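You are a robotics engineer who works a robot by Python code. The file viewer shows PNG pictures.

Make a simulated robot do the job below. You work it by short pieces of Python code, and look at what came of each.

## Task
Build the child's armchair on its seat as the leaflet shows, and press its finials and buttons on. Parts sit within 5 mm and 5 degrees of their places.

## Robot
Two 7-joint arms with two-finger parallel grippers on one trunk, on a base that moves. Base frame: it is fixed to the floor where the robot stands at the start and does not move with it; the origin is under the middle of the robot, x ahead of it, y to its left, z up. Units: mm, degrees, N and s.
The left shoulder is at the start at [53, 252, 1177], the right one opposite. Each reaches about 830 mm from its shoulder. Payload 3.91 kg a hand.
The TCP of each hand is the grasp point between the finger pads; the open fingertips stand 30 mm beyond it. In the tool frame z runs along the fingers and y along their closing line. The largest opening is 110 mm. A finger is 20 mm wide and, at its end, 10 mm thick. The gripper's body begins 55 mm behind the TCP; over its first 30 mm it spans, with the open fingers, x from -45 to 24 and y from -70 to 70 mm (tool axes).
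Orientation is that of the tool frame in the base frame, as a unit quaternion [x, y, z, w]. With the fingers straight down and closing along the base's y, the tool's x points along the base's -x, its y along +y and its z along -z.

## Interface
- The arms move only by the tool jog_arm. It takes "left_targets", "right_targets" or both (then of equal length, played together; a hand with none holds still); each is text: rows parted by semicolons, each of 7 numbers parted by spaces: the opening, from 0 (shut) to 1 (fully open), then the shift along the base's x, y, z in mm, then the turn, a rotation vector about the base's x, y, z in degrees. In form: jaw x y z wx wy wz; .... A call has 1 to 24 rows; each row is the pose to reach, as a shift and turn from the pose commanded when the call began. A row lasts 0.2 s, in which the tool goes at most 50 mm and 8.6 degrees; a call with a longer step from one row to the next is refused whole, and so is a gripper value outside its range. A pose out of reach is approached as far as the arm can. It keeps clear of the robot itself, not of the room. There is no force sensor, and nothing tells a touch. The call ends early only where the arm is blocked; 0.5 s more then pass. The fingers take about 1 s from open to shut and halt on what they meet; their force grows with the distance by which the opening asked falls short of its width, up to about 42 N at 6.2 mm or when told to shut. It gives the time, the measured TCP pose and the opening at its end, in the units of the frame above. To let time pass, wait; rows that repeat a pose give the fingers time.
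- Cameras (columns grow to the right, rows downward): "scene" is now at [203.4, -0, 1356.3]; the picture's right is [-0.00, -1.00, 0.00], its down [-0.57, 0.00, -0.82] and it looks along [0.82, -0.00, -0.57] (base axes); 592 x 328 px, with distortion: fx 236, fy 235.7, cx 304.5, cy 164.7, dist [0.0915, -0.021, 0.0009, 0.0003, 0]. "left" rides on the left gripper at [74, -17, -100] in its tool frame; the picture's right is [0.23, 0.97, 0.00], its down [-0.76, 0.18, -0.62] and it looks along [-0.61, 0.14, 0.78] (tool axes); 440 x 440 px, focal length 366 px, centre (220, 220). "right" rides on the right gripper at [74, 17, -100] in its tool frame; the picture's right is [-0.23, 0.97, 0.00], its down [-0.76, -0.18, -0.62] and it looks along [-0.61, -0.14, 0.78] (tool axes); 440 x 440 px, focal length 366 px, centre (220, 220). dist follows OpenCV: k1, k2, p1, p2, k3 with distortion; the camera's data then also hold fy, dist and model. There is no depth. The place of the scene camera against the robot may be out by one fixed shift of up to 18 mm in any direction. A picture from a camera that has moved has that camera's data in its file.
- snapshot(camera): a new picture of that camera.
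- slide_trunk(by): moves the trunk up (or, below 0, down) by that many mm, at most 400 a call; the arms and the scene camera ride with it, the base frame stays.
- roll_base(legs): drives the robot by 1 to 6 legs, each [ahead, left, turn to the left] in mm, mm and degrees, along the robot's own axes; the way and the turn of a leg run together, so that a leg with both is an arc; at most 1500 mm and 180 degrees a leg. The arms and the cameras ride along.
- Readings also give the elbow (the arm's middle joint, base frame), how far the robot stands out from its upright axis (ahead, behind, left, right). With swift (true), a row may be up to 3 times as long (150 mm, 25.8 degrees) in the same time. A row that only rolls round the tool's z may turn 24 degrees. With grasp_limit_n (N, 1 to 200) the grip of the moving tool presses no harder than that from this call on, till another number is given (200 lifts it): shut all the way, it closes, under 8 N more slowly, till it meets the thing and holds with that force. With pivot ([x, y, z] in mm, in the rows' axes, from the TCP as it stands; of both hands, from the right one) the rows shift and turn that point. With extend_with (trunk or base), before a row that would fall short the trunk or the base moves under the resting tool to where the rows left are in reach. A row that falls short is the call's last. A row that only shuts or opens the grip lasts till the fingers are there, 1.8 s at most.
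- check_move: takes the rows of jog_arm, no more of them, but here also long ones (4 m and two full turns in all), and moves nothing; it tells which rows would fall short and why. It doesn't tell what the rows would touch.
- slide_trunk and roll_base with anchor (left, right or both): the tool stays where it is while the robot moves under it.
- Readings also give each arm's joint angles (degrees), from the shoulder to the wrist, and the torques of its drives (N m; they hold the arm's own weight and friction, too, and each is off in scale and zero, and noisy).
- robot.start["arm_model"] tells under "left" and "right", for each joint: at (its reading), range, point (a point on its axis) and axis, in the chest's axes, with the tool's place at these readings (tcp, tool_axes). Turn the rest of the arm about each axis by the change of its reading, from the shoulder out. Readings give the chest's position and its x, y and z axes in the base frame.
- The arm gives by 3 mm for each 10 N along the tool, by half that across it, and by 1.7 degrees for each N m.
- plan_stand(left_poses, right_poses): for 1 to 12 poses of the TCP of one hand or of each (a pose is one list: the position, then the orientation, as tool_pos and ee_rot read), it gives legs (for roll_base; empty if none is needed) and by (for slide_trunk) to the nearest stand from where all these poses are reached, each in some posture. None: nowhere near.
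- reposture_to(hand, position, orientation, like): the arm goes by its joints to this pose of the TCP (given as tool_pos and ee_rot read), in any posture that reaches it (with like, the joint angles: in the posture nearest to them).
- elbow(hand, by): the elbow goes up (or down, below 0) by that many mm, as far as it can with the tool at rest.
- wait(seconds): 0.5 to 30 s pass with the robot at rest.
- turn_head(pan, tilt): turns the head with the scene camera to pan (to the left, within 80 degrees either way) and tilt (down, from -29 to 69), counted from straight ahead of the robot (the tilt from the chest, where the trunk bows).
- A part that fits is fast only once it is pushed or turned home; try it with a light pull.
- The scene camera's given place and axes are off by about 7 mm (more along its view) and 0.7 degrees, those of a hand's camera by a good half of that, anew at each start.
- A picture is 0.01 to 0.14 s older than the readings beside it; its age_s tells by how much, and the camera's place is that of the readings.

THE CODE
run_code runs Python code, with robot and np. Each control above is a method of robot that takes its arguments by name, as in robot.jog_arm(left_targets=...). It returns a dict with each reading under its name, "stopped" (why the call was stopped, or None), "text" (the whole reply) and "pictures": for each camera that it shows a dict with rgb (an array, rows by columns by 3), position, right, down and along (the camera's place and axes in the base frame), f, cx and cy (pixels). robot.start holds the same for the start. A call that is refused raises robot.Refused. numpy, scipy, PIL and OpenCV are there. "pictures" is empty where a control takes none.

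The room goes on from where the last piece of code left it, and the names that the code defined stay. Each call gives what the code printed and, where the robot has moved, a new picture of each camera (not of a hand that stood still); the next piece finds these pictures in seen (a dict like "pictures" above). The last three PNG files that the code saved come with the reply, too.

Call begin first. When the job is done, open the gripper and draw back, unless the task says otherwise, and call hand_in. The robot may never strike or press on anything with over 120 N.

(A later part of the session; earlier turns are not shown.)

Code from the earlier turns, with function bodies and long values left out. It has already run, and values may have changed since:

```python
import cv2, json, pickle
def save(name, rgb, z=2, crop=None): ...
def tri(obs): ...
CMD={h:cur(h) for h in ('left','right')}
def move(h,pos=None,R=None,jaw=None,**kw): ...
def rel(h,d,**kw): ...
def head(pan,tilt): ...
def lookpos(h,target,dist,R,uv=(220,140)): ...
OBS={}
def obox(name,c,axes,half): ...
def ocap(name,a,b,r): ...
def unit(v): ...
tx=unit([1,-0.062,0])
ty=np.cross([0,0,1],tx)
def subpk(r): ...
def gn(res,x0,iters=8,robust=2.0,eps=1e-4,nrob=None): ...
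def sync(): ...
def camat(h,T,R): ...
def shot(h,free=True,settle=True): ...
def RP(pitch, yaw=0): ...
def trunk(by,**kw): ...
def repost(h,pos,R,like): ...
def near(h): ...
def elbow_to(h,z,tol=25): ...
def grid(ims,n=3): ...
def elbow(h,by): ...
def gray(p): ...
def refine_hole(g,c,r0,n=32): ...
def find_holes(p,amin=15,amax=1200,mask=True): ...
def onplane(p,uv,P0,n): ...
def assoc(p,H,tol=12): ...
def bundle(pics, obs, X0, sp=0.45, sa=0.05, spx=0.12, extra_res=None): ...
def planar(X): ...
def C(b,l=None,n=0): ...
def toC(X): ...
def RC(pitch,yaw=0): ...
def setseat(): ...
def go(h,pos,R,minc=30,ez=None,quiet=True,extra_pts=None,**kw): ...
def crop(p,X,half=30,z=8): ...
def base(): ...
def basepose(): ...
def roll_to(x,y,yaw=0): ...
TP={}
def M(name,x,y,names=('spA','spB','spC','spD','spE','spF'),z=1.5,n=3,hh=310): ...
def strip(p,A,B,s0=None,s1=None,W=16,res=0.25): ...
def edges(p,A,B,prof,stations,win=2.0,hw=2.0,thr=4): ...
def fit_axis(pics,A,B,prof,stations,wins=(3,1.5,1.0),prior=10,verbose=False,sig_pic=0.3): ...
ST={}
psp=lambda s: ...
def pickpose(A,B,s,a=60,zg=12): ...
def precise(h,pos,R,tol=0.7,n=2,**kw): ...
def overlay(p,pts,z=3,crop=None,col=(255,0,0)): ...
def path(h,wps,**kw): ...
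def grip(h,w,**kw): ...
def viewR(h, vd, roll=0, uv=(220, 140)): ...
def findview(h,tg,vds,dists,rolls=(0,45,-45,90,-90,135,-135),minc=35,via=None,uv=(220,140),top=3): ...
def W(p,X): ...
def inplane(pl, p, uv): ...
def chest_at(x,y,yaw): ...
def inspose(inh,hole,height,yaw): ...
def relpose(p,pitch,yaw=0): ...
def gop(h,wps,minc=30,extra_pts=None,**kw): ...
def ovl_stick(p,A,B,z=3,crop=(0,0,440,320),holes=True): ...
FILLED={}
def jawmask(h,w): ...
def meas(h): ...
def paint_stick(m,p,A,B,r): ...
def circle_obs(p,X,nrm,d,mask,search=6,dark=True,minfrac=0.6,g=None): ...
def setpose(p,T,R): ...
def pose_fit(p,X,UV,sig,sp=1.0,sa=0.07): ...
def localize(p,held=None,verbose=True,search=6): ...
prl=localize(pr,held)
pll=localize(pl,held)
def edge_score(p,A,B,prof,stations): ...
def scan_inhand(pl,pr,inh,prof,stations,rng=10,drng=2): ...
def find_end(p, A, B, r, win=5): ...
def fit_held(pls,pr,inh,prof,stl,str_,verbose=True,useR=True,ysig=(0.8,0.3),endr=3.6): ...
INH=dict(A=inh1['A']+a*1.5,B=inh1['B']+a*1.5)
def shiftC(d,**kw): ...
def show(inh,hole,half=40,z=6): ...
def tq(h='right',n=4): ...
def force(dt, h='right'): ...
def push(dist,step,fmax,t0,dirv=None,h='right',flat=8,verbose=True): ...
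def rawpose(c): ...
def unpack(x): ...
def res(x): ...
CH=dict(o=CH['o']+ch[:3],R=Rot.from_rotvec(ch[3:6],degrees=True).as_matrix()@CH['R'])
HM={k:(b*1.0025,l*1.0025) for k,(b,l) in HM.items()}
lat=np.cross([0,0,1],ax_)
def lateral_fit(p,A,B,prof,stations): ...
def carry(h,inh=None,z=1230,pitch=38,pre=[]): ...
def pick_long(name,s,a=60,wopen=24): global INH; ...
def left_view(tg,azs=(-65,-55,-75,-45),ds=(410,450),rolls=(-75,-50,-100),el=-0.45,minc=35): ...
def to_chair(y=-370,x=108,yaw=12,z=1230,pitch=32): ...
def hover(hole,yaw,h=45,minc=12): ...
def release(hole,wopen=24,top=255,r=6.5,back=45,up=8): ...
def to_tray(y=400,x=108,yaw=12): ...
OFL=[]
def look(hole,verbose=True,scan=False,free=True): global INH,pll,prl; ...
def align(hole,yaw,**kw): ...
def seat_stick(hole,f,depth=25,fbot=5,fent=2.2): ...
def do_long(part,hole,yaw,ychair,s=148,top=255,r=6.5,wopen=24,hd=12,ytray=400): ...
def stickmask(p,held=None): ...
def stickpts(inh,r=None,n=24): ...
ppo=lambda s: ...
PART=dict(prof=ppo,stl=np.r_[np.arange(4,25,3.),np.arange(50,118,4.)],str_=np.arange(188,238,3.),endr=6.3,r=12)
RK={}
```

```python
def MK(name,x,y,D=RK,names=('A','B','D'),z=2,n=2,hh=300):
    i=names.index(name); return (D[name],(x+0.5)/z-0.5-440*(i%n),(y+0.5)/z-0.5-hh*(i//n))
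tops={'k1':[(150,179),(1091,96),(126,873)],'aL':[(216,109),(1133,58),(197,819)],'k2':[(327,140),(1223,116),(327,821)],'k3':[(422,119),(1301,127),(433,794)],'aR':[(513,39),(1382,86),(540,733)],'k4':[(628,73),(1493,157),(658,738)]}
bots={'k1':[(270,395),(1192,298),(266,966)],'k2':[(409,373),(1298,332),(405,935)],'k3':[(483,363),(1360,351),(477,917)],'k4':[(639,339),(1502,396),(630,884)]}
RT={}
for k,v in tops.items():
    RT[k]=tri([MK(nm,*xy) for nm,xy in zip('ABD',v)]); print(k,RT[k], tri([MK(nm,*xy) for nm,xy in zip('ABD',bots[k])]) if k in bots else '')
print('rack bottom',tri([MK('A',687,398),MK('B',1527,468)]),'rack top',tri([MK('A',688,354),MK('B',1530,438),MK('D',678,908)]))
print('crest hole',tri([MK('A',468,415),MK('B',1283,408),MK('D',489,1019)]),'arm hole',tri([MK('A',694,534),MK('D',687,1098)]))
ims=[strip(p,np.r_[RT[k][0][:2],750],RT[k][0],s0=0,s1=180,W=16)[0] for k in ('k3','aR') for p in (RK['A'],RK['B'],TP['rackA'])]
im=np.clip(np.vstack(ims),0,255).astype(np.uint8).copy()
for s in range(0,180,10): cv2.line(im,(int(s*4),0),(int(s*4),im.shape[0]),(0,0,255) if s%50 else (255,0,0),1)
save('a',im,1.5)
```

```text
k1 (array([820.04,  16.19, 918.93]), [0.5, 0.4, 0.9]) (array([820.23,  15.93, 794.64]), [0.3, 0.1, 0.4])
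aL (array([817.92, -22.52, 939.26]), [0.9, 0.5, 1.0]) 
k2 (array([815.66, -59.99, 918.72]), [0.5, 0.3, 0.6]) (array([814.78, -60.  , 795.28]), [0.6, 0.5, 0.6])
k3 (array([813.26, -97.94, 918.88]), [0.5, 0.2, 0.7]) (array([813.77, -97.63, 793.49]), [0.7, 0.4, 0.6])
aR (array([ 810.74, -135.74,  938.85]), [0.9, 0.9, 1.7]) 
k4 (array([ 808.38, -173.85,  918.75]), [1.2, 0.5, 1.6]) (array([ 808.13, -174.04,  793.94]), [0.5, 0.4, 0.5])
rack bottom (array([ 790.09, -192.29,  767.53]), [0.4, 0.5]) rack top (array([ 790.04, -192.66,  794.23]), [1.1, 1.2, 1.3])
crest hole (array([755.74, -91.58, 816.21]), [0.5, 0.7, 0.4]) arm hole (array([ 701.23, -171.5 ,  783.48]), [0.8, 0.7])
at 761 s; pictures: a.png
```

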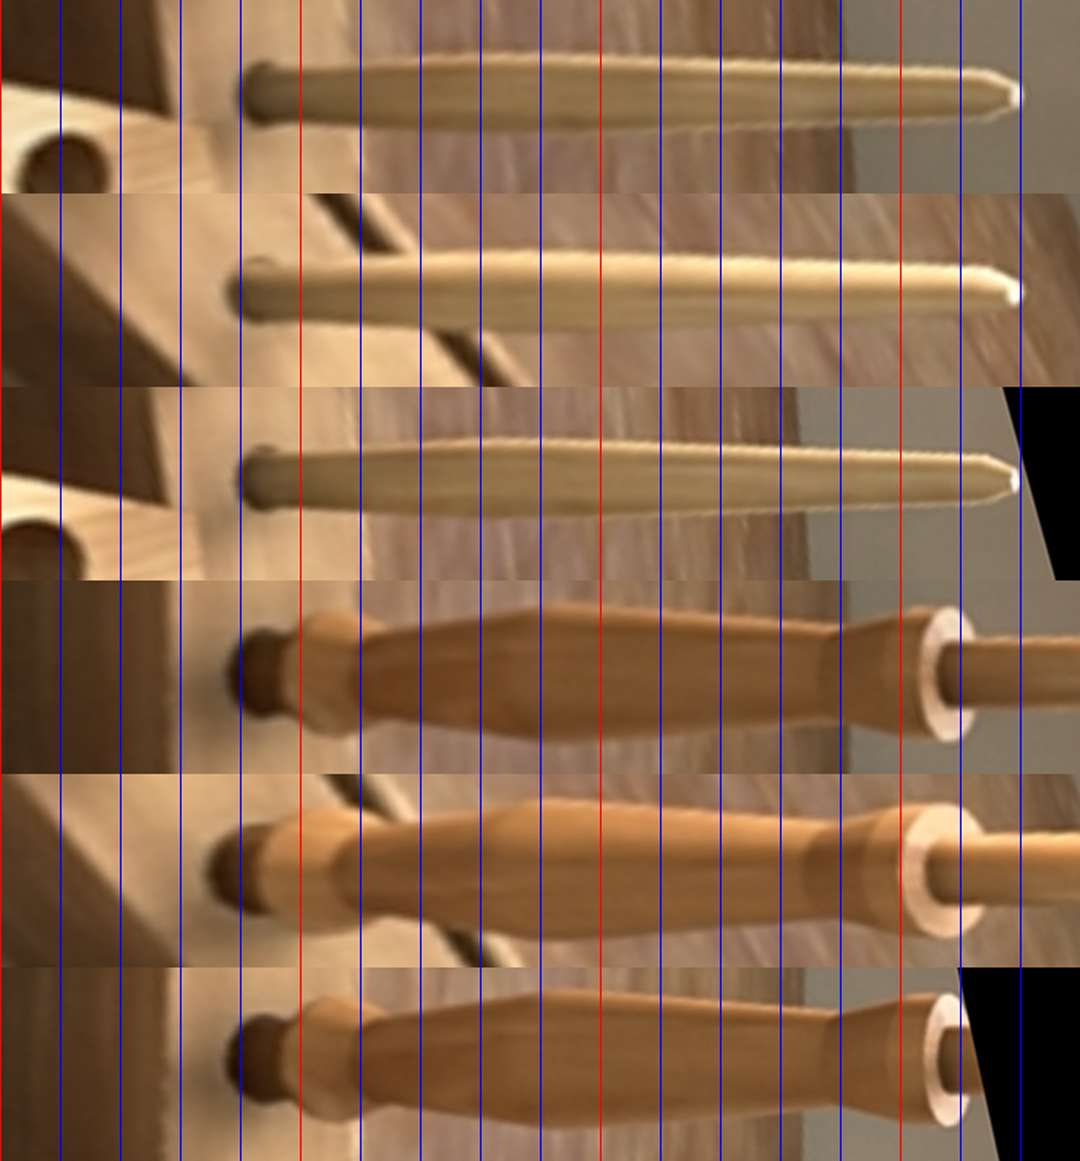

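```python
psh=lambda s: np.interp(s,[0,28,65,143,149],[4.5,4.5,6.4,4.1,2])
pap=lambda s: np.interp(s,[0,27,35,43,73,120,133,138,138.1,164,169],[6.5,6.5,10,7.5,11,7.7,11,11,6,6,3.7])
rkP=list(RK.values())+[TP['rackA']]
for k in RT:
    t=RT[k][0]; prof=psh if k[0]=='k' else pap; sts=np.arange(34,140,4.) if k[0]=='k' else np.r_[np.arange(50,116,4.),np.arange(146,162,4.)]
    A,B,rr=fit_axis(rkP,np.r_[t[:2],770],np.r_[t[:2],919 if k[0]=='k' else 939],prof,sts,wins=(1.5,1.2)); ST[k]=(A,B); print(k,A,B)
    if k in('k3','aR'): print([(int(s),round(float(np.median(rr[rr[:,0]==s,1])),2)) for s in np.unique(rr[:,0])])
del OBS['rack']; obox('rackb',[814,-79,780],[tx,ty,[0,0,1]],[17,114,15])
for k in RT: ocap(k,*ST[k],6.4 if k[0]=='k' else 11)
obox('crest',[632,-92,790],[tx,ty,[0,0,1]],[150,30,27])
def pick_up(name,s,pitch=35,wopen=19,zg=15):
    global INH
    A,B=ST[name]; prof=PART['prof']; up=unit(B-A); R=RP(pitch,-3.5); T=A+up*s-R.apply([0,0,zg]); fw=R.apply([0,0,1])
    o=OBS.pop(name)
    if not gop('right',[(T-fw*130+[0,0,60],R,wopen/110),(T-fw*45,R)],minc=8): OBS[name]=o; return False
    p=precise('right',T-fw*35,R,n=2,tol=0.9)
    e,m=edges(p,A,B,prof,np.arange(50,142,3.),2.0); dl=np.median(e[:,1]); print('lateral',dl,len(e))
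    A=A+m*dl;B=B+m*dl; d=T+m*dl-fw*35-p['Tm']
    rel('right',d,quiet=True); t0=tq(n=2); rel('right',fw*35,step=8,quiet=True)
    p=meas('right'); INH=dict(A=p['R'].inv().apply(A-p['Tm']),B=p['R'].inv().apply(B-p['Tm'])); print('before closing',INH,'F',force(p['tq']-t0))
    w=grip('right',0); print('width',w,'F',force(tq(n=2)-t0))
    d,F=push(30,6,4,t0,dirv=[0,0,1],verbose=False); print('lift',d,F)
    if d<30: return False
    rel('right',[-10,0,25],step=12,quiet=True); rel('right',[-70,0,80],quiet=True)
    INH['A'][1]=INH['B'][1]=0
    return w>5
PART=dict(prof=psh,stl=np.arange(4,86,3.),str_=np.arange(124,142,1.5),endr=3.6,r=7)
print(pick_up('k4',105))
p=meas('right'); save('a',ovl_stick(p,W(p,INH['A']),W(p,INH['B']),holes=False),0.8)
```

```text
k1 [818.46  14.6  770.  ] [818.55  14.07 919.  ]
aL [816.53 -23.27 770.  ] [816.52 -23.21 939.  ]
k2 [813.76 -61.39 770.  ] [815.18 -60.36 919.  ]
k3 [812.85 -97.26 770.  ] [813.4 -98.6 919. ]
[(34, 4.72), (38, 4.91), (42, 5.07), (46, 5.32), (50, 5.46), (54, 5.69), (58, 5.83), (62, 6.39), (66, 6.78), (70, 6.63), (74, 6.41), (78, 6.12), (82, 6.05), (86, 5.91), (90, 5.79), (94, 5.83), (98, 5.56), (102, 5.41), (106, 5.62), (110, 5.49), (114, 5.13), (118, 4.71), (122, 4.54), (126, 4.36), (130, 4.23), (134, 4.09), (138, 3.98)]
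aR [ 808.64 -136.41  770.02] [ 812.17 -135.28  939.  ]
[(50, 8.13), (54, 8.73), (58, 9.36), (62, 9.99), (66, 10.6), (70, 11.11), (74, 11.08), (78, 10.78), (82, 10.36), (86, 10.09), (90, 9.84), (94, 9.46), (98, 8.98), (102, 8.95), (106, 8.75), (110, 8.63), (114, 8.27), (146, 5.94), (150, 5.89), (154, 5.68), (158, 5.42)]
k4 [ 808.61 -173.69  770.  ] [ 808.93 -174.13  919.  ]
lateral -0.2294754065573219 14
before closing {'A': array([-86.41,   1.38,  75.75]), 'B': array([36.1 ,  1.66, -9.06])} F [ 0.23 -0.32 -0.38]
width 9.8 F [ 0.43 -0.14  0.06]
lift 30 [-0.52 -0.95 -0.05]
True
at 779 s; pictures: scene, right, a.png
```

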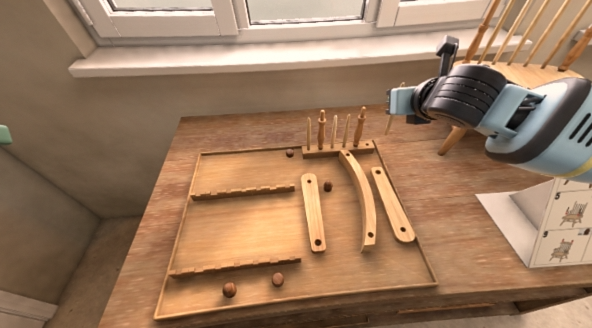

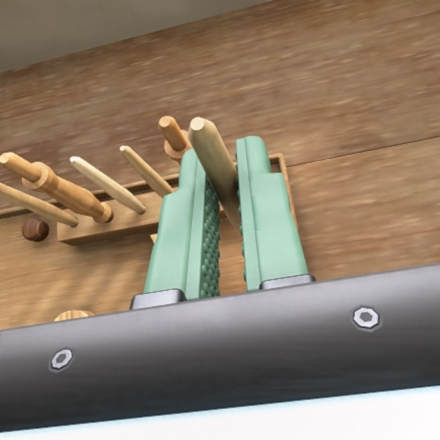

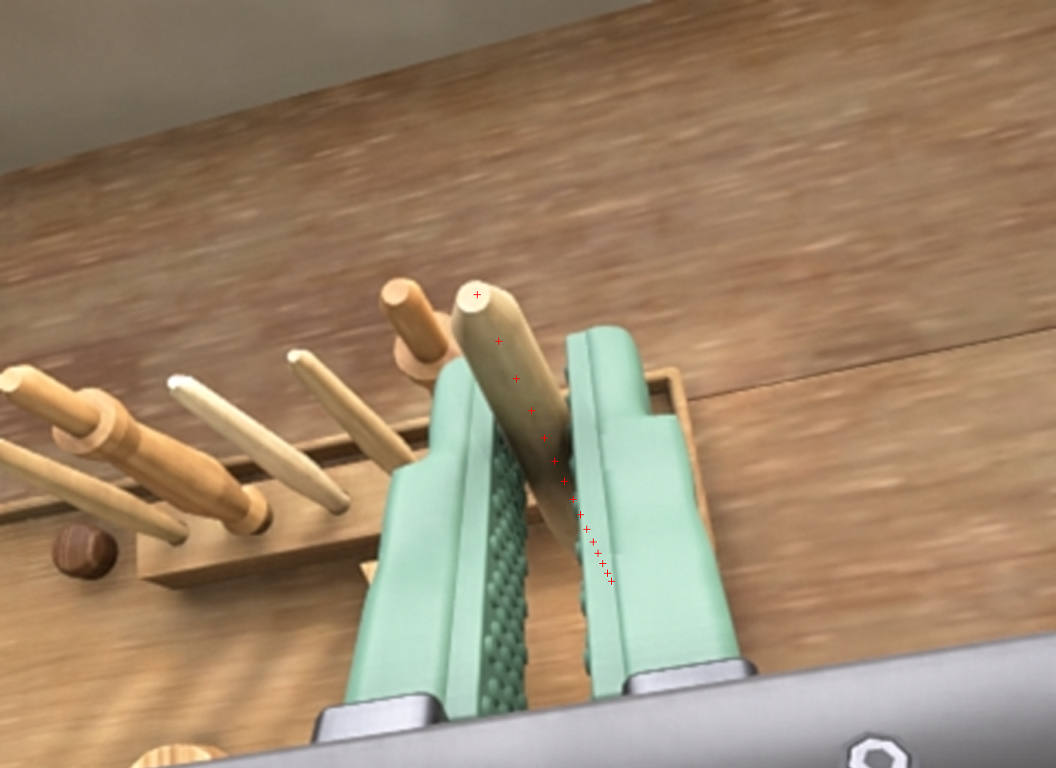

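```python
def to_chair2(y,x=104,yaw=5):
    ok=carry('right',INH,z=1230,pitch=38)
    if ok: roll_to(x,y,yaw); head(-25,38)
    return ok
def place_short(hole,yaw,ychair,hd,top,r,wopen,minc=10,**kw):
    if not to_chair2(ychair,yaw=hd): return 'to_chair'
    if not hover(hole,yaw,minc=minc): return 'hover'
    if not left_view(C(hole,30),**kw): return 'left'
    f=align(hole,yaw); im=show(INH,hole)
    ok=seat_stick(hole,f); save('a',np.hstack([im,show(INH,hole)]),0.8)
    if not ok: return 'seat'
    release(hole,wopen,top,r,back=40,up=15); return 'ok'
print(place_short('R2',12,-450,5,124,6.5,24,ds=(380,420,460),el=-0.55))
```

```text
base [105.2, -445.3, 5.5] None []
left view -65 380 -75 9 {'leaf': 64, 'seat': 68, 'BR': 228, 'S5': 233}
right no holes
left ['R2', 'R1', 'AR'] shift [ 1.26 -0.32 -0.66  0.03  0.04  0.04] res 0.08
scan [36.1 -0.7 -1. ]
n [27  0] mad 0.08 A [-86.22   0.    76.02] Gy -0.0 ang 55.36 sd [0.79 0.65] ends [[2.5, 16.1]]
foot [-1.17 -0.25 45.4 ] tilt [0.13 0.05] pose-cmd [-1.37 -0.17  0.42] holes 0 3
foot [-1.3   0.03 13.62] tilt [0.59 0.1 ] pose-cmd [-1.    0.11  0.06] holes 0 3
foot [-0.16  0.05  4.18] tilt [0.58 0.19] pose-cmd [-1.37  0.3   0.23] holes 0 2
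entry 8 [-0.32  1.36  0.98]
mid 15 [-0.24  0.4  -0.09]
bottom 10.5 [-1.    0.98  6.52]
foot [ -0.21   0.33 -29.75] tilt [0.52 0.07] pose-cmd [-1.23  0.4   1.83] holes 0 2
ok
at 821 s; pictures: scene, right, left, a.png
```

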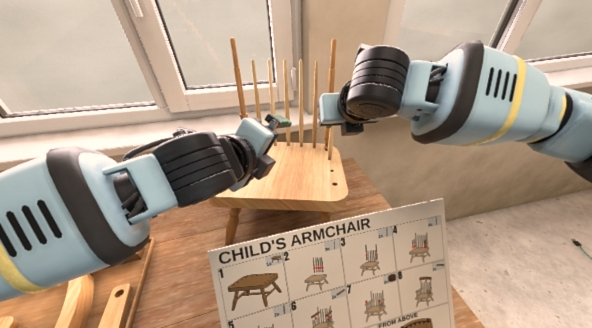

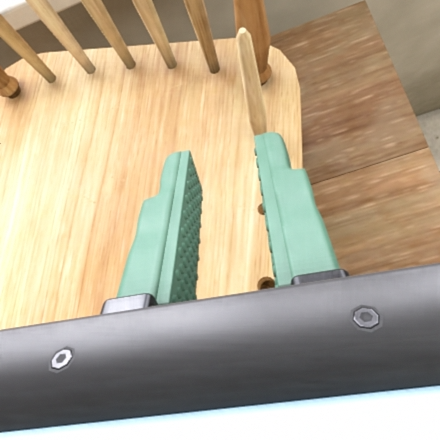

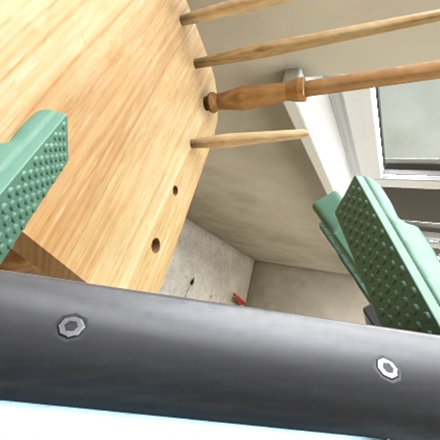

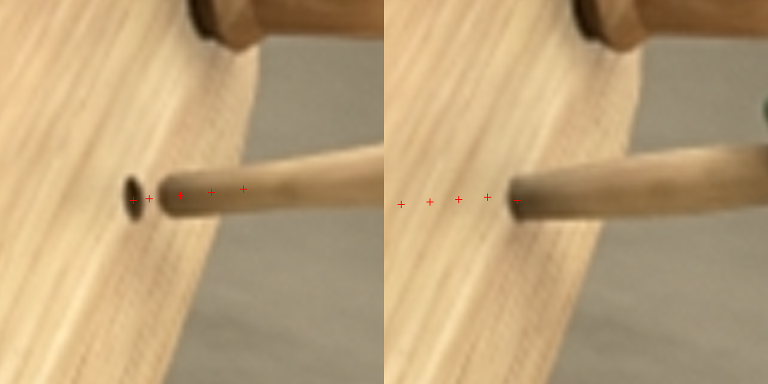

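```python
for k in ('k1','k2','k3','aL','aR'):
    A,B=ST[k]; t=np.array([815.0,-60.6,0])+lat*38*{'k1':2,'aL':1,'k2':0,'k3':-1,'aR':-2}[k]
    ST[k]=(t+[0,0,774.5],t+[0,0,B[2]])
psh=lambda s: np.interp(s,[0,25,61,139,144.5],[4.5,4.5,6.5,4.0,2])
FILLED['R2']=(120,6.5); ocap('R2',C('R2',0),C('R2',120),7.5)
PART=dict(prof=psh,stl=np.arange(4,82,3.),str_=np.arange(124,138,1.5),endr=3.6,r=7)
def do_short(part,hole,yaw,ychair,hd,ytray,s=100,top=120,r=6.5,wpick=19,wopen=24,**kw):
    if not to_tray(ytray,yaw=hd): return 'to_tray'
    if not pick_up(part,s,wopen=wpick): return 'pick'
    return place_short(hole,yaw,ychair,hd,top,r,wopen,**kw)
print(do_short('k3','R1',12,-470,5,150,ds=(380,420,460),el=-0.55))
```

```text
base [106.5, 149.2, 5.3] None []
lateral 0.48146425378628166 13
before closing {'A': array([-82.1 ,   0.54,  71.1 ]), 'B': array([ 36.77,   1.13, -11.04])} F [ 1.69  0.47 -1.28]
width 9.6 F [ 0.1   0.14 -0.33]
lift 30 [-0.69 -0.32 -0.1 ]
base [104.5, -470.2, 5.3] None []
left view -65 380 -75 8 {'leaf': 40, 'seat': 81, 'R2': 236, 'crest': 243}
right no holes
left ['R1', 'AR'] shift [ 0.35 -0.49 -0.01 -0.    0.01  0.  ] res 0.04
scan [35.2  1.1  0. ]
n [26  0] mad 0.04 A [-80.85   0.    72.87] Gy -0.0 ang 54.8 sd [0.79 0.65] ends [[-3.3, 25.0]]
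foot [ 1.69  1.01 45.58] tilt [-0.44 -0.07] pose-cmd [-0.23  0.62  0.58] holes 0 2
foot [-1.73  0.62 13.83] tilt [ 0.55 -0.25] pose-cmd [-1.09  0.91  0.41] holes 0 2
foot [ 1.32 -0.34  3.95] tilt [ 0.42 -0.22] pose-cmd [-0.55  0.42  0.37] holes 0 1
foot [-0.43  0.28  4.29] tilt [ 0.39 -0.28] pose-cmd [-0.93  0.87  0.65] holes 0 1
entry 2 [-0.04 -0.85  2.63]
seat
at 873 s; pictures: scene, right, left, a.png
```

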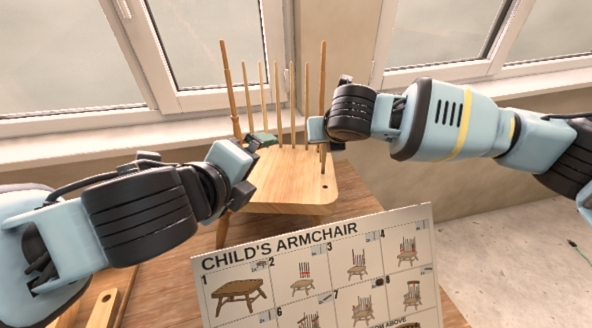

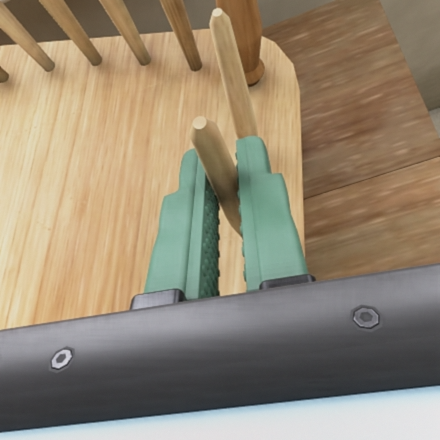

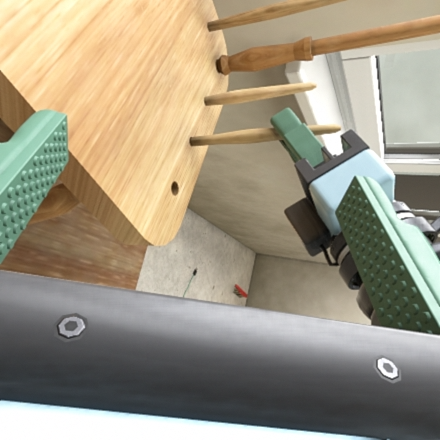

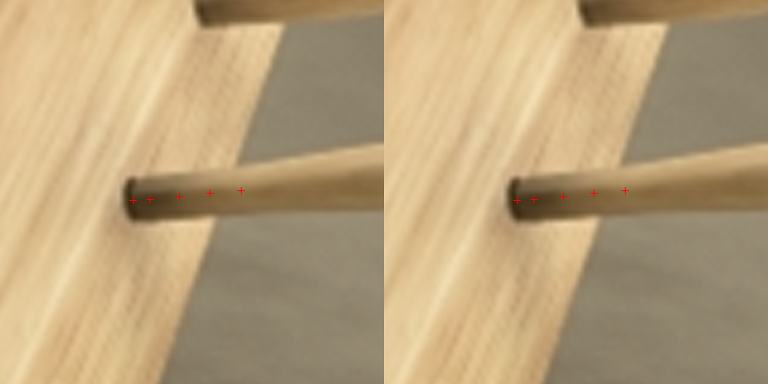

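```python
_fh=fit_held
def fit_held(pls,pr,*a,**k):
    pr=dict(pr); pr['mask']=np.ones((440,440),np.uint8); return _fh(pls,pr,*a,**k)
PART['str_']=np.arange(116,138,1.5)
shiftC([0,0,22],step=8); OFL.clear()
inh,f,tilt,e=look('R1',scan=True); im1=show(inh,'R1')
A,B=W(prl,inh['A']),W(prl,inh['B'])
s1=strip(pll,A,B,s0=-15,s1=160,W=12)[0]; s2=strip(prl,A,B,s0=-15,s1=160,W=12)[0]
im=np.clip(np.vstack([s1,s2]),0,255).astype(np.uint8).copy()
for s in range(0,160,10): cv2.line(im,(int((s+15)*4),0),(int((s+15)*4),im.shape[0]),(0,0,255) if s%50 else (255,0,0),1)
save('a',im,2); save('b',im1,0.8)
```

```text
right no holes
left ['R1', 'AR'] shift [ 0.02 -0.62 -0.13 -0.    0.02 -0.01] res 0.04
scan [42.5  0.5  1. ]
n [26 12] mad 0.03 A [-81.23  -0.31  72.33] Gy 0.23 ang 54.96 sd [0.51 0.43] ends [[-2.6, 82.2]]
foot [ 0.11  0.41 25.59] tilt [ 0.28 -0.34] pose-cmd [-0.1   1.08  0.25] holes 0 2
at 875 s; pictures: scene, right, a.png, b.png
```

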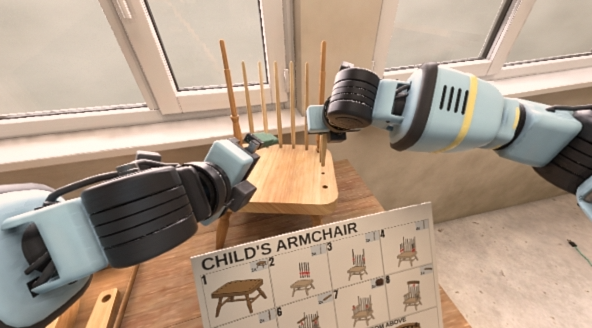

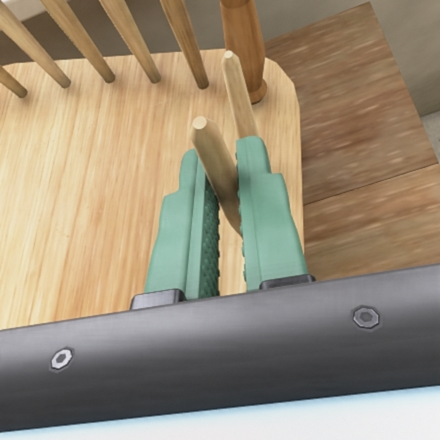

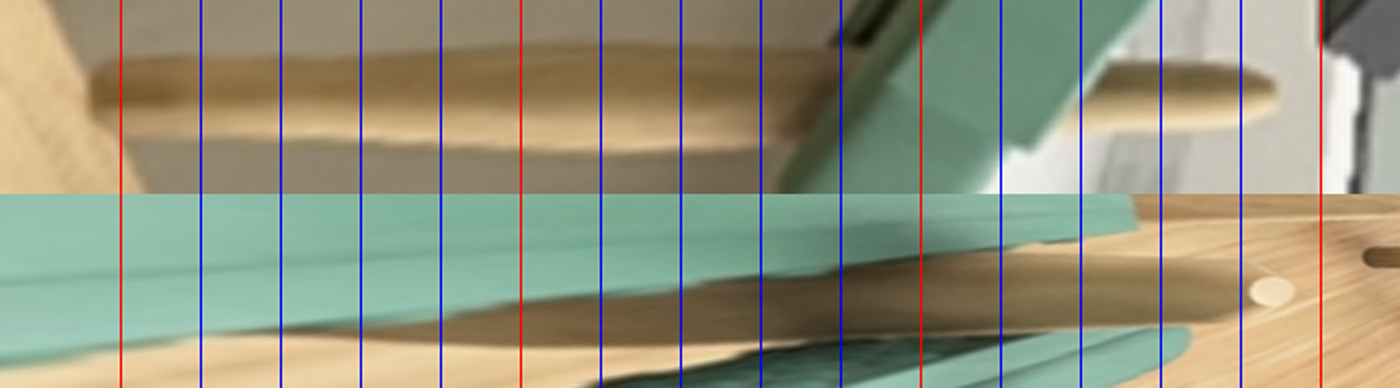

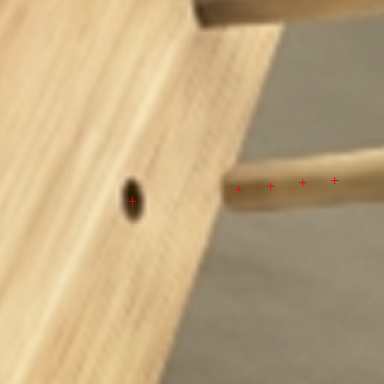

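```python
a=unit(inh['B']-inh['A']); INH=dict(A=inh['A']-a*2.6,B=inh['B'])
psh=lambda s: np.interp(s,[0,27,64,141,147],[4.5,4.5,6.5,4.0,2])
PART=dict(prof=psh,stl=np.arange(4,84,3.),str_=np.arange(119,140,1.5),endr=3.6,r=7)
for k in ('k1','k2','aL','aR'): ST[k][0][2]=772
FILLED['R2']=(122,6.5)
f=align('R1',12,scan=False); im=show(INH,'R1')
ok=seat_stick('R1',f); save('a',np.hstack([im,show(INH,'R1')]),0.8)
if ok: release('R1',24,122,6.5,back=40,up=15)
```

```text
right no holes
left ['R1', 'AR'] shift [-0.02 -0.61 -0.14 -0.    0.02 -0.01] res 0.04
n [27 11] mad 0.04 A [-83.39  -0.33  73.78] Gy 0.24 ang 54.97 sd [0.56 0.47] ends [[0.4, 82.7]]
foot [ 0.06  0.41 22.84] tilt [ 0.29 -0.34] pose-cmd [-0.09  1.07  0.1 ] holes 0 2
foot [-0.24 -0.2  14.58] tilt [-0.08 -0.01] pose-cmd [-0.94  0.74  0.66] holes 0 2
foot [ 1.09 -0.21  3.77] tilt [-0.29  0.12] pose-cmd [-0.36  0.76  0.41] holes 0 1
foot [-0.05 -0.07  3.71] tilt [-0.2  -0.03] pose-cmd [-0.14  0.65  0.14] holes 0 1
entry 6 [ 1.56 -0.1   3.65]
at 887 s; pictures: scene, right, a.png
```

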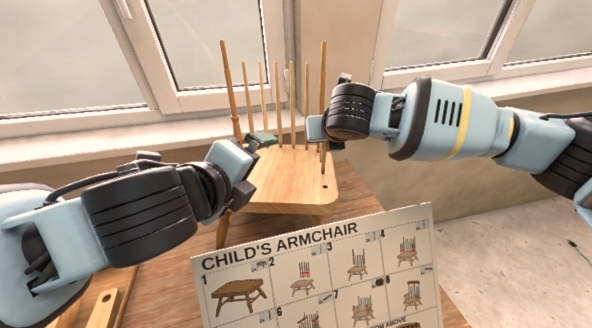

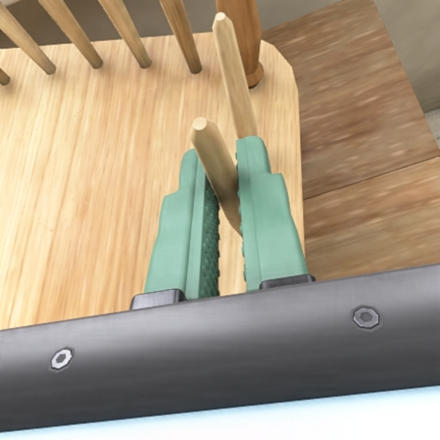

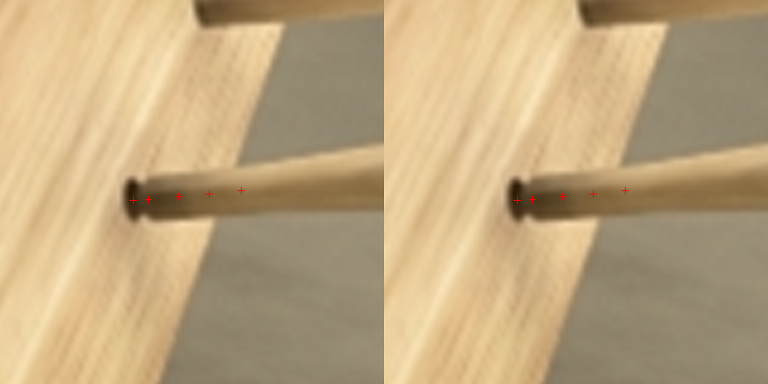

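```python
def seat_stick(hole,f,depth=25,fbot=5,fent=2.2):
    t0=tq(n=3); P0=CMD['right'][0].copy(); n_=CH['R'][:,2]
    vd=(C(hole)-pll['position'])@CH['R']; vd=unit([vd[0],vd[1],0]); sd=np.array([-vd[1],vd[0],0])
    okk=False
    for off in [0*vd,0.9*vd,-0.9*vd,1.7*vd,-1.7*vd,0.9*sd,-0.9*sd]:
        move('right',P0+CH['R']@(off+[0,0,-(f[2]-2)]),quiet=True,step=5)
        d,F=push(8,2,fent,t0,verbose=False); print('entry',off[:2],d,F)
        if d>=8 and F[2]<=fent: okk=True; break
        shiftC([0,0,d+1])
    if not okk:
        move('right',P0,quiet=True); return False
    d,F=push(depth-6-4,4,4,t0,verbose=False); print('mid',d,F)
    d,F=push(14,1.5,fbot,t0,verbose=False); print('bottom',d,F)
    inh,f2,tilt,e=look(hole,False,free=False)
    if f2[2]>-depth+2: print('NOT DEEP'); return False
    shiftC([0,0,2.0])
    return True
inh,f,tilt,e=look('R1',False); INH=inh
ok=seat_stick('R1',f); save('a',np.hstack([im,show(INH,'R1')]),0.8)
if ok: release('R1',24,122,6.5,back=40,up=15)
```

```text
foot [-0.63  0.17  4.55] tilt [-0.35 -0.1 ] pose-cmd [-0.6   0.89  0.66] holes 0 1
entry [ 0. -0.] 4 [-0.2  -0.94  2.26]
entry [ 0.69 -0.58] 8 [ 0.59 -0.17  0.53]
mid 15 [ 0.17 -0.06  0.4 ]
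bottom 7.5 [-1.15 -1.12  5.8 ]
foot [  1.73  -1.1  -25.41] tilt [-0.59  0.13] pose-cmd [-0.24  0.3   3.7 ] holes 0 1
at 911 s; pictures: scene, right, a.png
```

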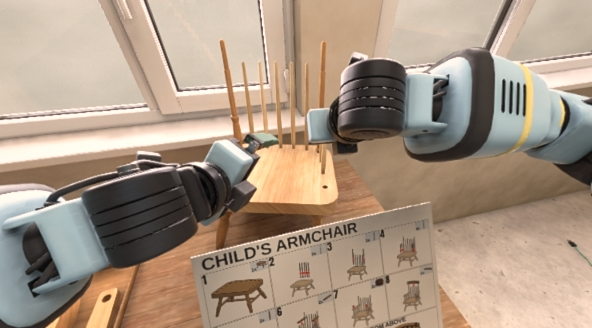

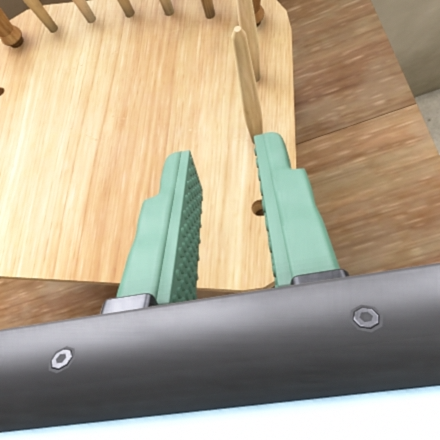

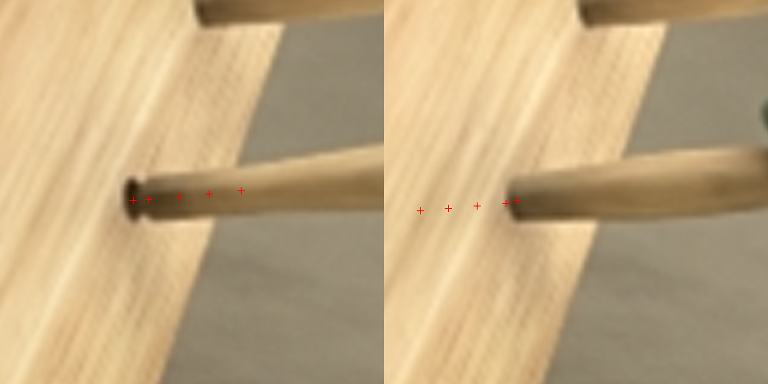

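```python
gop('left',[(CMD['left'][0]+[-50,110,60],CMD['left'][1]),relpose([450,290,1170],45)])
grip('right',110)
for tg,vd,d in [(C(-110,0,0),[0.45,0,-1],380),(C(-110,30,0),[0.45,0.3,-1],360)]:
    R=viewR('right',vd,0)
    if go('right',lookpos('right',tg,d,R),R,minc=25): p=localize(meas('right'))
print(do_short('k2','L2',12,-250,10,180,top=122,s=102,ds=(380,420,460),el=-0.55))
```

```text
right ['L2', 'L1', 'AR'] shift [ 0.55  1.39 -0.29  0.04 -0.01 -0.01] res 0.04
right ['L2', 'L1', 'AL'] shift [ 0.41  1.35  0.62  0.03 -0.01  0.01] res 0.03
base [104.7, 185.1, 10.0] None []
lateral 0.1644495404627797 15
before closing {'A': array([-82.84,   0.36,  72.83]), 'B': array([ 37.73,   0.33, -11.27])} F [ 0.79  0.25 -0.95]
width 9.7 F [-0.95 -0.32  0.54]
lift 30 [-0.22 -0.13 -0.49]
base [109.7, -250.2, 10.2] None []
left view -65 380 -75 10 {'seat': 134, 'aR': 139, 'aL': 193, 'leaf': 218}
right no holes
left ['L2', 'L1', 'AL'] shift [ 0.78 -0.61 -0.22  0.03  0.05  0.04] res 0.08
scan [44.4 -0.1 -2. ]
n [23 14] mad 0.05 A [-81.53  -0.03  74.71] Gy 0.17 ang 54.69 sd [0.46 0.4 ] ends [[-1.8, 46.4]]
foot [ 0.31  0.1  45.07] tilt [-0.21 -0.23] pose-cmd [-1.6  -0.49  0.11] holes 0 3
foot [-1.04 -0.05 13.71] tilt [0.72 0.21] pose-cmd [-1.92 -0.52 -0.23] holes 0 3
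foot [ 0.98 -0.23  4.17] tilt [ 0.24 -0.06] pose-cmd [-1.52 -1.09 -0.05] holes 0 2
foot [0.55 0.89 4.22] tilt [ 0.07 -0.26] pose-cmd [-1.29 -0.4   0.18] holes 0 2
foot [0.16 0.13 4.26] tilt [ 0.11 -0.23] pose-cmd [-1.14 -0.42  0.44] holes 0 2
entry [ 0. -0.] 6 [-0.63 -2.88  3.69]
entry [ 0.69 -0.58] 8 [ 0.37  0.1  -0.37]
mid 15 [-0.4  -1.11  0.28]
bottom 9.0 [ 0.5  -0.23  6.28]
foot [ -0.28  -0.23 -25.42] tilt [0.26 0.38] pose-cmd [-2.25  0.52  4.93] holes 0 2
ok
at 993 s; pictures: scene, right, left, a.png
```

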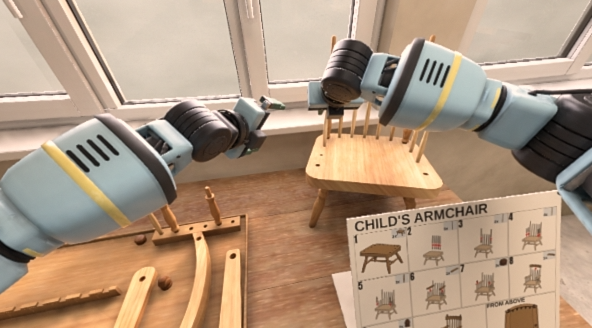

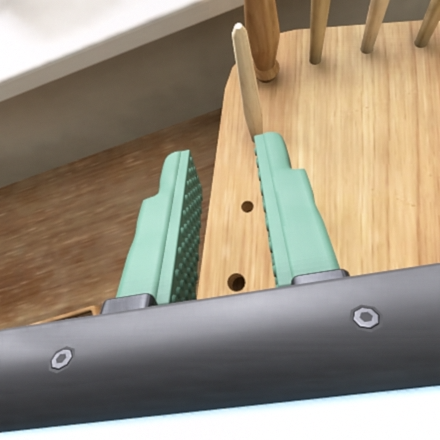

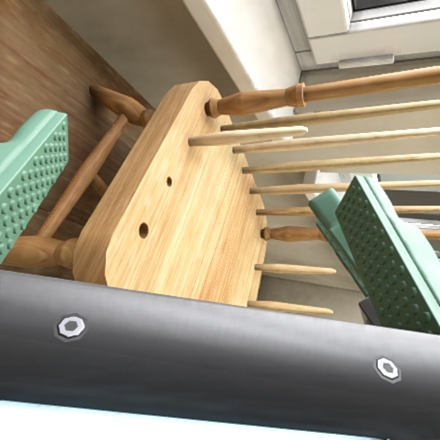

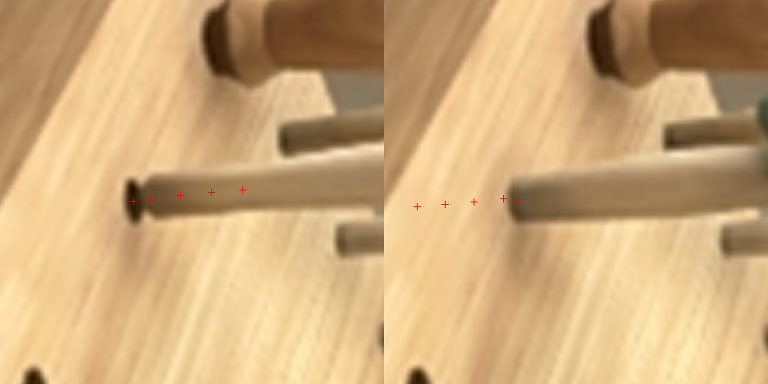

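```python
_loc=localize
BIAS=np.array([0.4,0.9,0.])
def localize(p,held=None,verbose=True,search=6):
    q=_loc(p,held,verbose,search)
    if q['nh']==0 and p['h']=='right': q=setpose(q,q['Tm']+BIAS,q['R'])
    return q
print(do_short('k1','L1',12,-250,10,220,top=122,s=102,ds=(380,420,460),el=-0.55))
```

```text
base [105.4, 218.8, 9.9] None []
lateral -0.7100462086662027 19
before closing {'A': array([-82.79,  -0.85,  73.42]), 'B': array([ 38.04,  -1.04, -10.3 ])} F [-0.2  -0.16 -0.26]
width 10.0 F [ 0.03  0.04 -0.16]
lift 30 [-0.13 -0.07 -0.31]
base [105.4, -251.5, 10.4] None []
left view -65 380 -75 10 {'aR': 144, 'seat': 145, 'leaf': 205, 'aL': 209}
right no holes
left ['L1', 'AL'] shift [-0.03 -0.66  0.06  0.    0.02  0.  ] res 0.07
scan [42.9 -0.1  0. ]
n [23 12] mad 0.19 A [-83.51  -0.28  72.38] Gy 0.34 ang 55.99 sd [0.5  0.43] ends [[1.4, 132.4]]
foot [-0.73  0.27 46.42] tilt [ 0.63 -0.23] pose-cmd [0.31 0.16 1.39] holes 0 2
foot [-0.15  1.03 13.3 ] tilt [ 0.15 -0.55] pose-cmd [0.37 0.12 0.72] holes 0 2
foot [ 0.18 -0.66  3.9 ] tilt [ 0.09 -0.48] pose-cmd [ 0.94 -0.17  0.61] holes 0 1
foot [0.02 1.06 3.72] tilt [-0.8  -1.23] pose-cmd [0.56 0.21 0.31] holes 0 1
foot [0.   0.14 3.94] tilt [-0.87 -1.3 ] pose-cmd [ 0.6  -0.06  0.25] holes 0 1
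entry [ 0. -0.] 6 [0.   2.25 2.61]
entry [ 0.69 -0.58] 4 [-0.8  -1.35  2.29]
entry [-0.69  0.58] 8 [0.8  2.4  0.04]
mid 15 [ 0.19  1.09 -0.09]
bottom 9.0 [-0.4  0.5  5.7]
foot [ -0.82   1.29 -27.01] tilt [-1.18 -0.96] pose-cmd [-0.81  0.95  3.18] holes 0 1
ok
at 1072 s; pictures: scene, right, left, a.png
```

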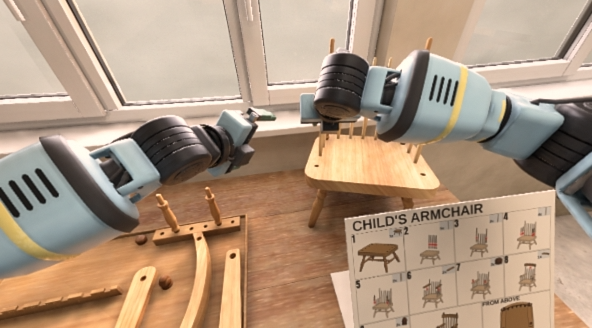

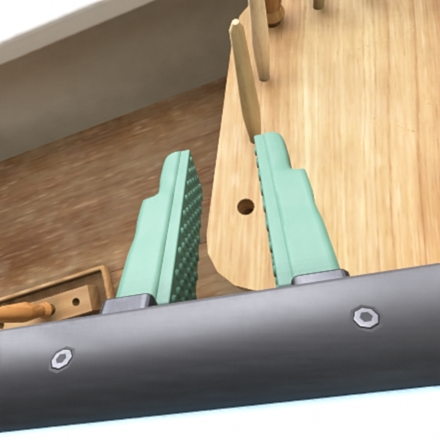

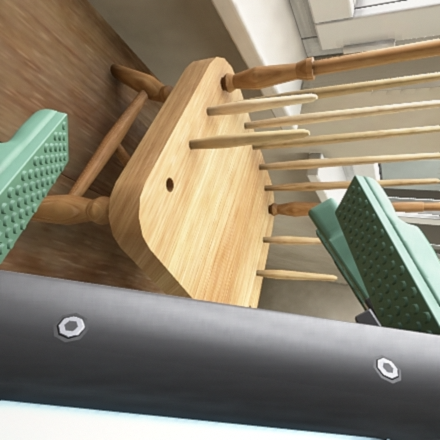

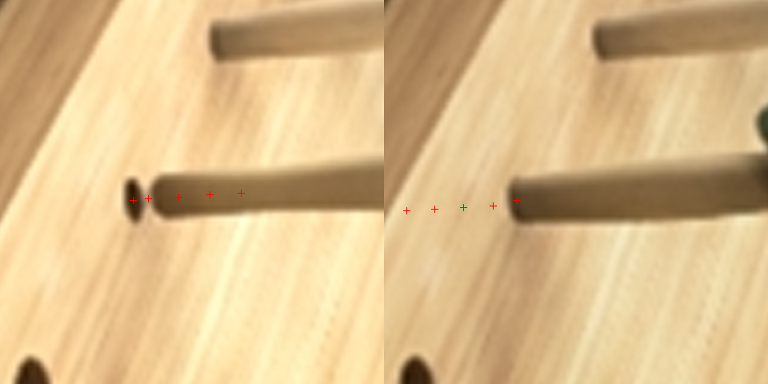

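```python
BIAS=np.array([0.3,0.6,0.])
def look(hole,verbose=True,scan=False,free=True):
    global INH,prl,pll
    pr=meas('right'); held=(W(pr,INH['A']),W(pr,INH['B'])); old=pll
    prl=localize(pr,held,verbose); pll=localize(meas('left'),held,verbose)
    if pll['nh']==0 and np.linalg.norm(old['Tm']-pll['Tm'])<3: pll=setpose(pll,old['Tm'],old['R'])
    if free:
        OFL.append(prl['Tm']-CMD['right'][0])
        if prl['nh']==0: prl=setpose(prl,0.75*(CMD['right'][0]+np.mean(OFL,0))+0.25*prl['Tm'],prl['R'])
    inh=INH
    if scan: inh,b=scan_inhand(pll,prl,INH,PART['prof'],PART['stl']); print('scan',np.round(b,1))
    inh,e=fit_held([pll],prl,inh,PART['prof'],PART['stl'],PART['str_'],verbose=verbose,endr=PART['endr'],useR=len(PART['str_'])>0)
    if scan and e[0][1]>20 and abs(e[0][0])<4.5:
        a=unit(inh['B']-inh['A']); inh=dict(A=inh['A']+a*e[0][0]*0.8,B=inh['B']+a*e[0][0]*0.8)
    A,B=toC(W(prl,inh['A'])),toC(W(prl,inh['B'])); f=A-[*HM[hole],0]; tilt=np.degrees(unit(B-A)[:2])
    print('foot',f,'tilt',tilt,'pose-cmd',(prl['Tm']-CMD['right'][0])@CH['R'],'holes',prl['nh'],pll['nh'])
    return inh,f,tilt,e
pap=lambda s: np.interp(s,[0,26,34,41,71,118,131,136,136.1,162,167],[6.5,6.5,10,7.5,11.1,7.8,11,11,6,6,3.7])
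PART=dict(prof=pap,stl=np.r_[np.arange(4,23,3.),np.arange(47,114,3.)],str_=np.array([]),endr=5.5,r=11)
to_tray(130,yaw=5)
print(pick_up('aR',154.5,pitch=25,wopen=26))
p=meas('right'); save('a',ovl_stick(p,W(p,INH['A']),W(p,INH['B']),holes=False),0.7)
```

```text
base [107.2, 132.7, 4.8] None []
lateral 0.46326126772910214 4
before closing {'A': array([-140.79,    0.23,   79.03]), 'B': array([11.06,  0.11,  9.53])} F [-2.58 -0.45  0.78]
width 10.5 F [-0.65 -0.02  0.01]
lift 30 [-1.63 -1.16 -0.26]
True
at 1101 s; pictures: scene, right, left, a.png
```

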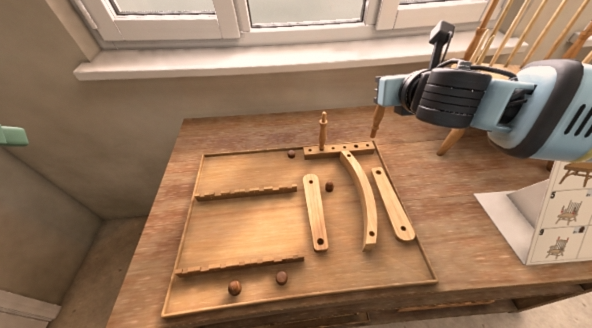

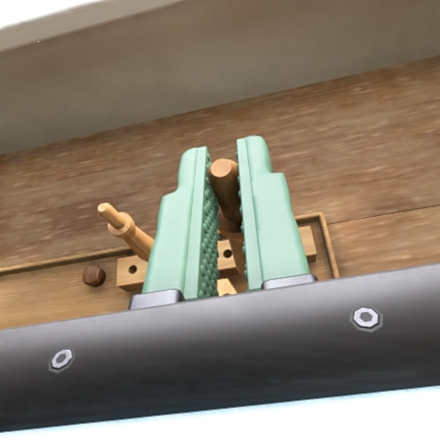

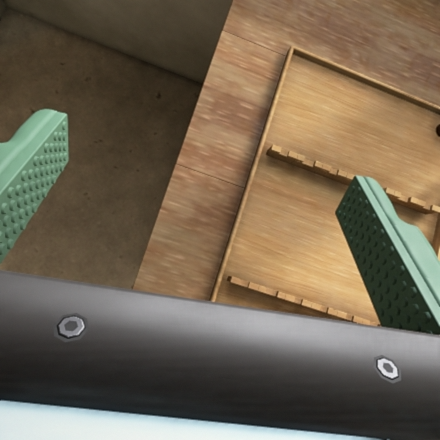

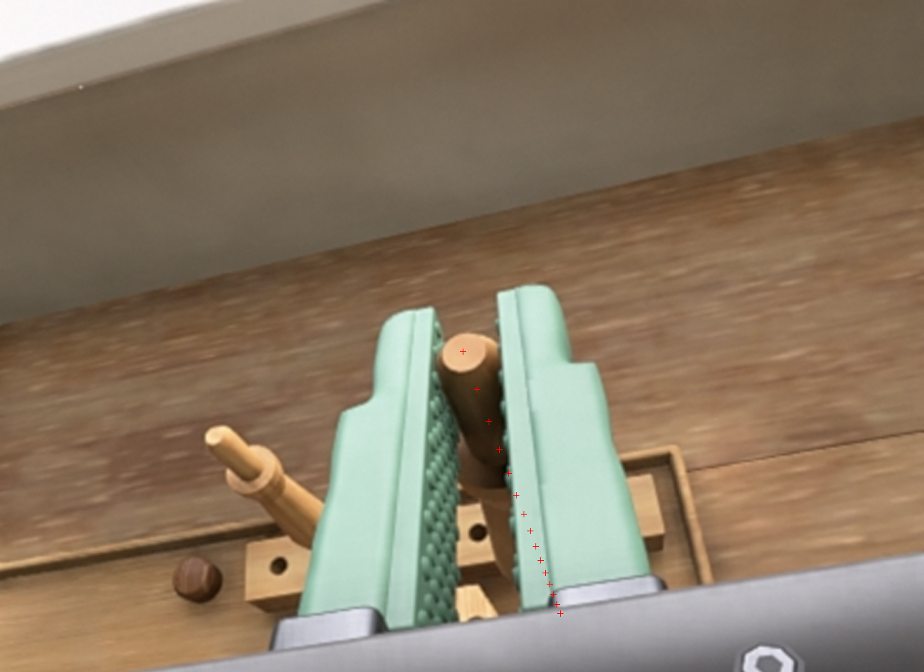

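```python
print(place_short('AR',12,-440,0,142,11,26,azs=(-70,-80,-60,-50),ds=(380,420,460),el=-0.7))
```

```text
base [105.1, -435.8, -0.1] None []
left view -70 380 -75 8 {'leaf': 72, 'seat': 129, 'R1': 225, 'L1': 237}
right no holes
left ['AR'] shift [ 0.33  0.39 -0.31  0.01 -0.    0.01] res 0.0
scan [43.3  0.2  1. ]
n [29] mad 0.04 A [-141.27    0.     77.97] Gy -0.0 ang 65.43 sd [0.8  0.58] ends [[1.1, 43.1]]
foot [-0.19  1.97 45.54] tilt [ 0.05 -0.15] pose-cmd [ 1.01  1.81 -0.32] holes 0 1
foot [-0.24  0.54 14.19] tilt [ 0.04 -0.17] pose-cmd [ 0.17  1.78 -0.13] holes 0 0
foot [ 0.65 -0.2   3.82] tilt [-0.02 -0.18] pose-cmd [ 0.61  1.54 -0.3 ] holes 0 0
foot [ 0.54 -0.13  3.94] tilt [-0.   -0.18] pose-cmd [ 0.86  1.44 -0.36] holes 0 0
entry [ 0. -0.] 8 [0.38 3.39 0.8 ]
mid 15 [0.46 2.51 0.34]
bottom 7.5 [-0.12  2.06  5.39]
foot [  0.96  -0.4  -23.89] tilt [-0.47 -0.06] pose-cmd [-0.38  1.32  4.12] holes 0 0
ok
at 1139 s; pictures: scene, right, left, a.png
```

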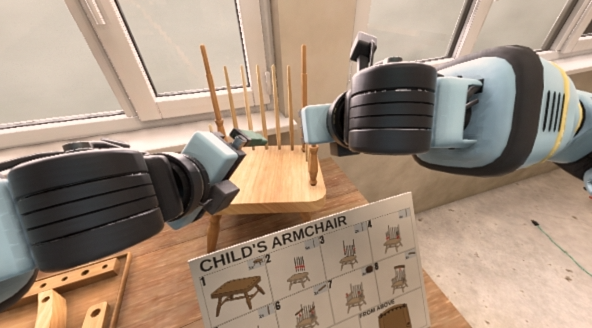

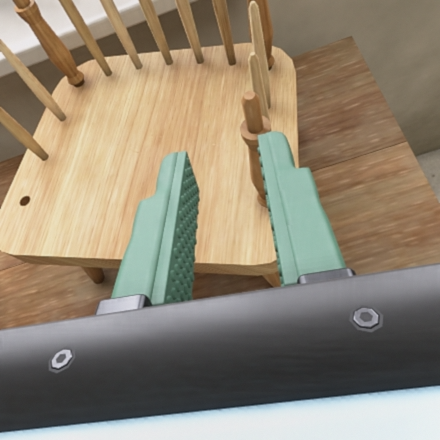

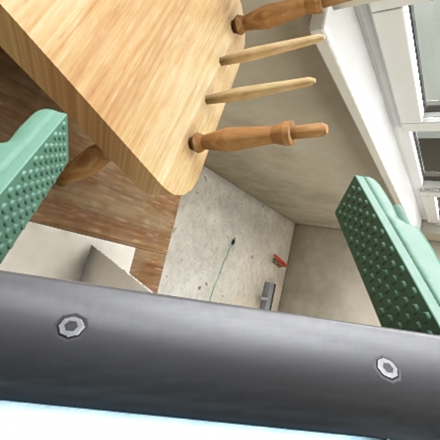

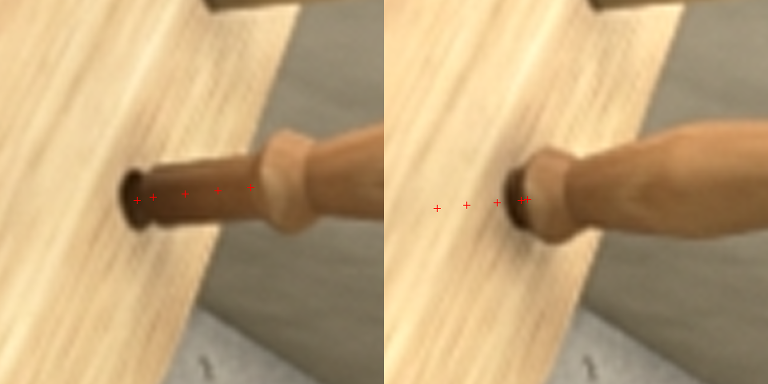

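```python
to_tray(200,yaw=5)
if pick_up('aL',154.5,pitch=25,wopen=26):
    print(place_short('AL',12,-200,5,142,11,26,ds=(380,420,460),el=-0.55))
```

```text
base [106.1, 197.9, 4.9] None []
lateral 0.5403192244470105 8
before closing {'A': array([-140.48,   -0.4 ,   79.6 ]), 'B': array([10.79,  0.31,  8.84])} F [ 0.32  0.01 -0.16]
width 10.5 F [-0.65 -0.16 -0.13]
lift 30 [-1.84 -1.12  0.04]
base [103.5, -198.4, 4.7] None []
left view -65 380 -75 9 {'seat': 176, 'leaf': 205, 'L1': 241, 'crest': 246}
right no holes
left ['AL'] shift [ 0.15 -0.19  0.36 -0.01 -0.01  0.  ] res 0.0
scan [44.   0.5  0. ]
n [30] mad 0.09 A [-140.35   -0.     79.87] Gy 0.0 ang 65.03 sd [0.79 0.65] ends [[0.0, 143.9]]
foot [-0.28  1.39 45.  ] tilt [ 0.02 -0.02] pose-cmd [-0.79  1.13 -0.02] holes 0 1
foot [ 0.94 -0.13 13.49] tilt [ 0.08 -0.03] pose-cmd [-1.65  0.56 -0.56] holes 0 0
foot [0.47 0.37 4.41] tilt [ 0.08 -0.07] pose-cmd [-0.37  0.99 -0.15] holes 0 0
entry [ 0. -0.] 8 [-0.76  0.12  0.17]
mid 15 [ 0.89  0.88 -0.4 ]
bottom 7.5 [-0.1   0.97  5.02]
foot [  1.1    1.02 -25.38] tilt [-1.38 -0.41] pose-cmd [-1.57  1.16  2.92] holes 0 0
ok
at 1204 s; pictures: scene, right, left, a.png
```

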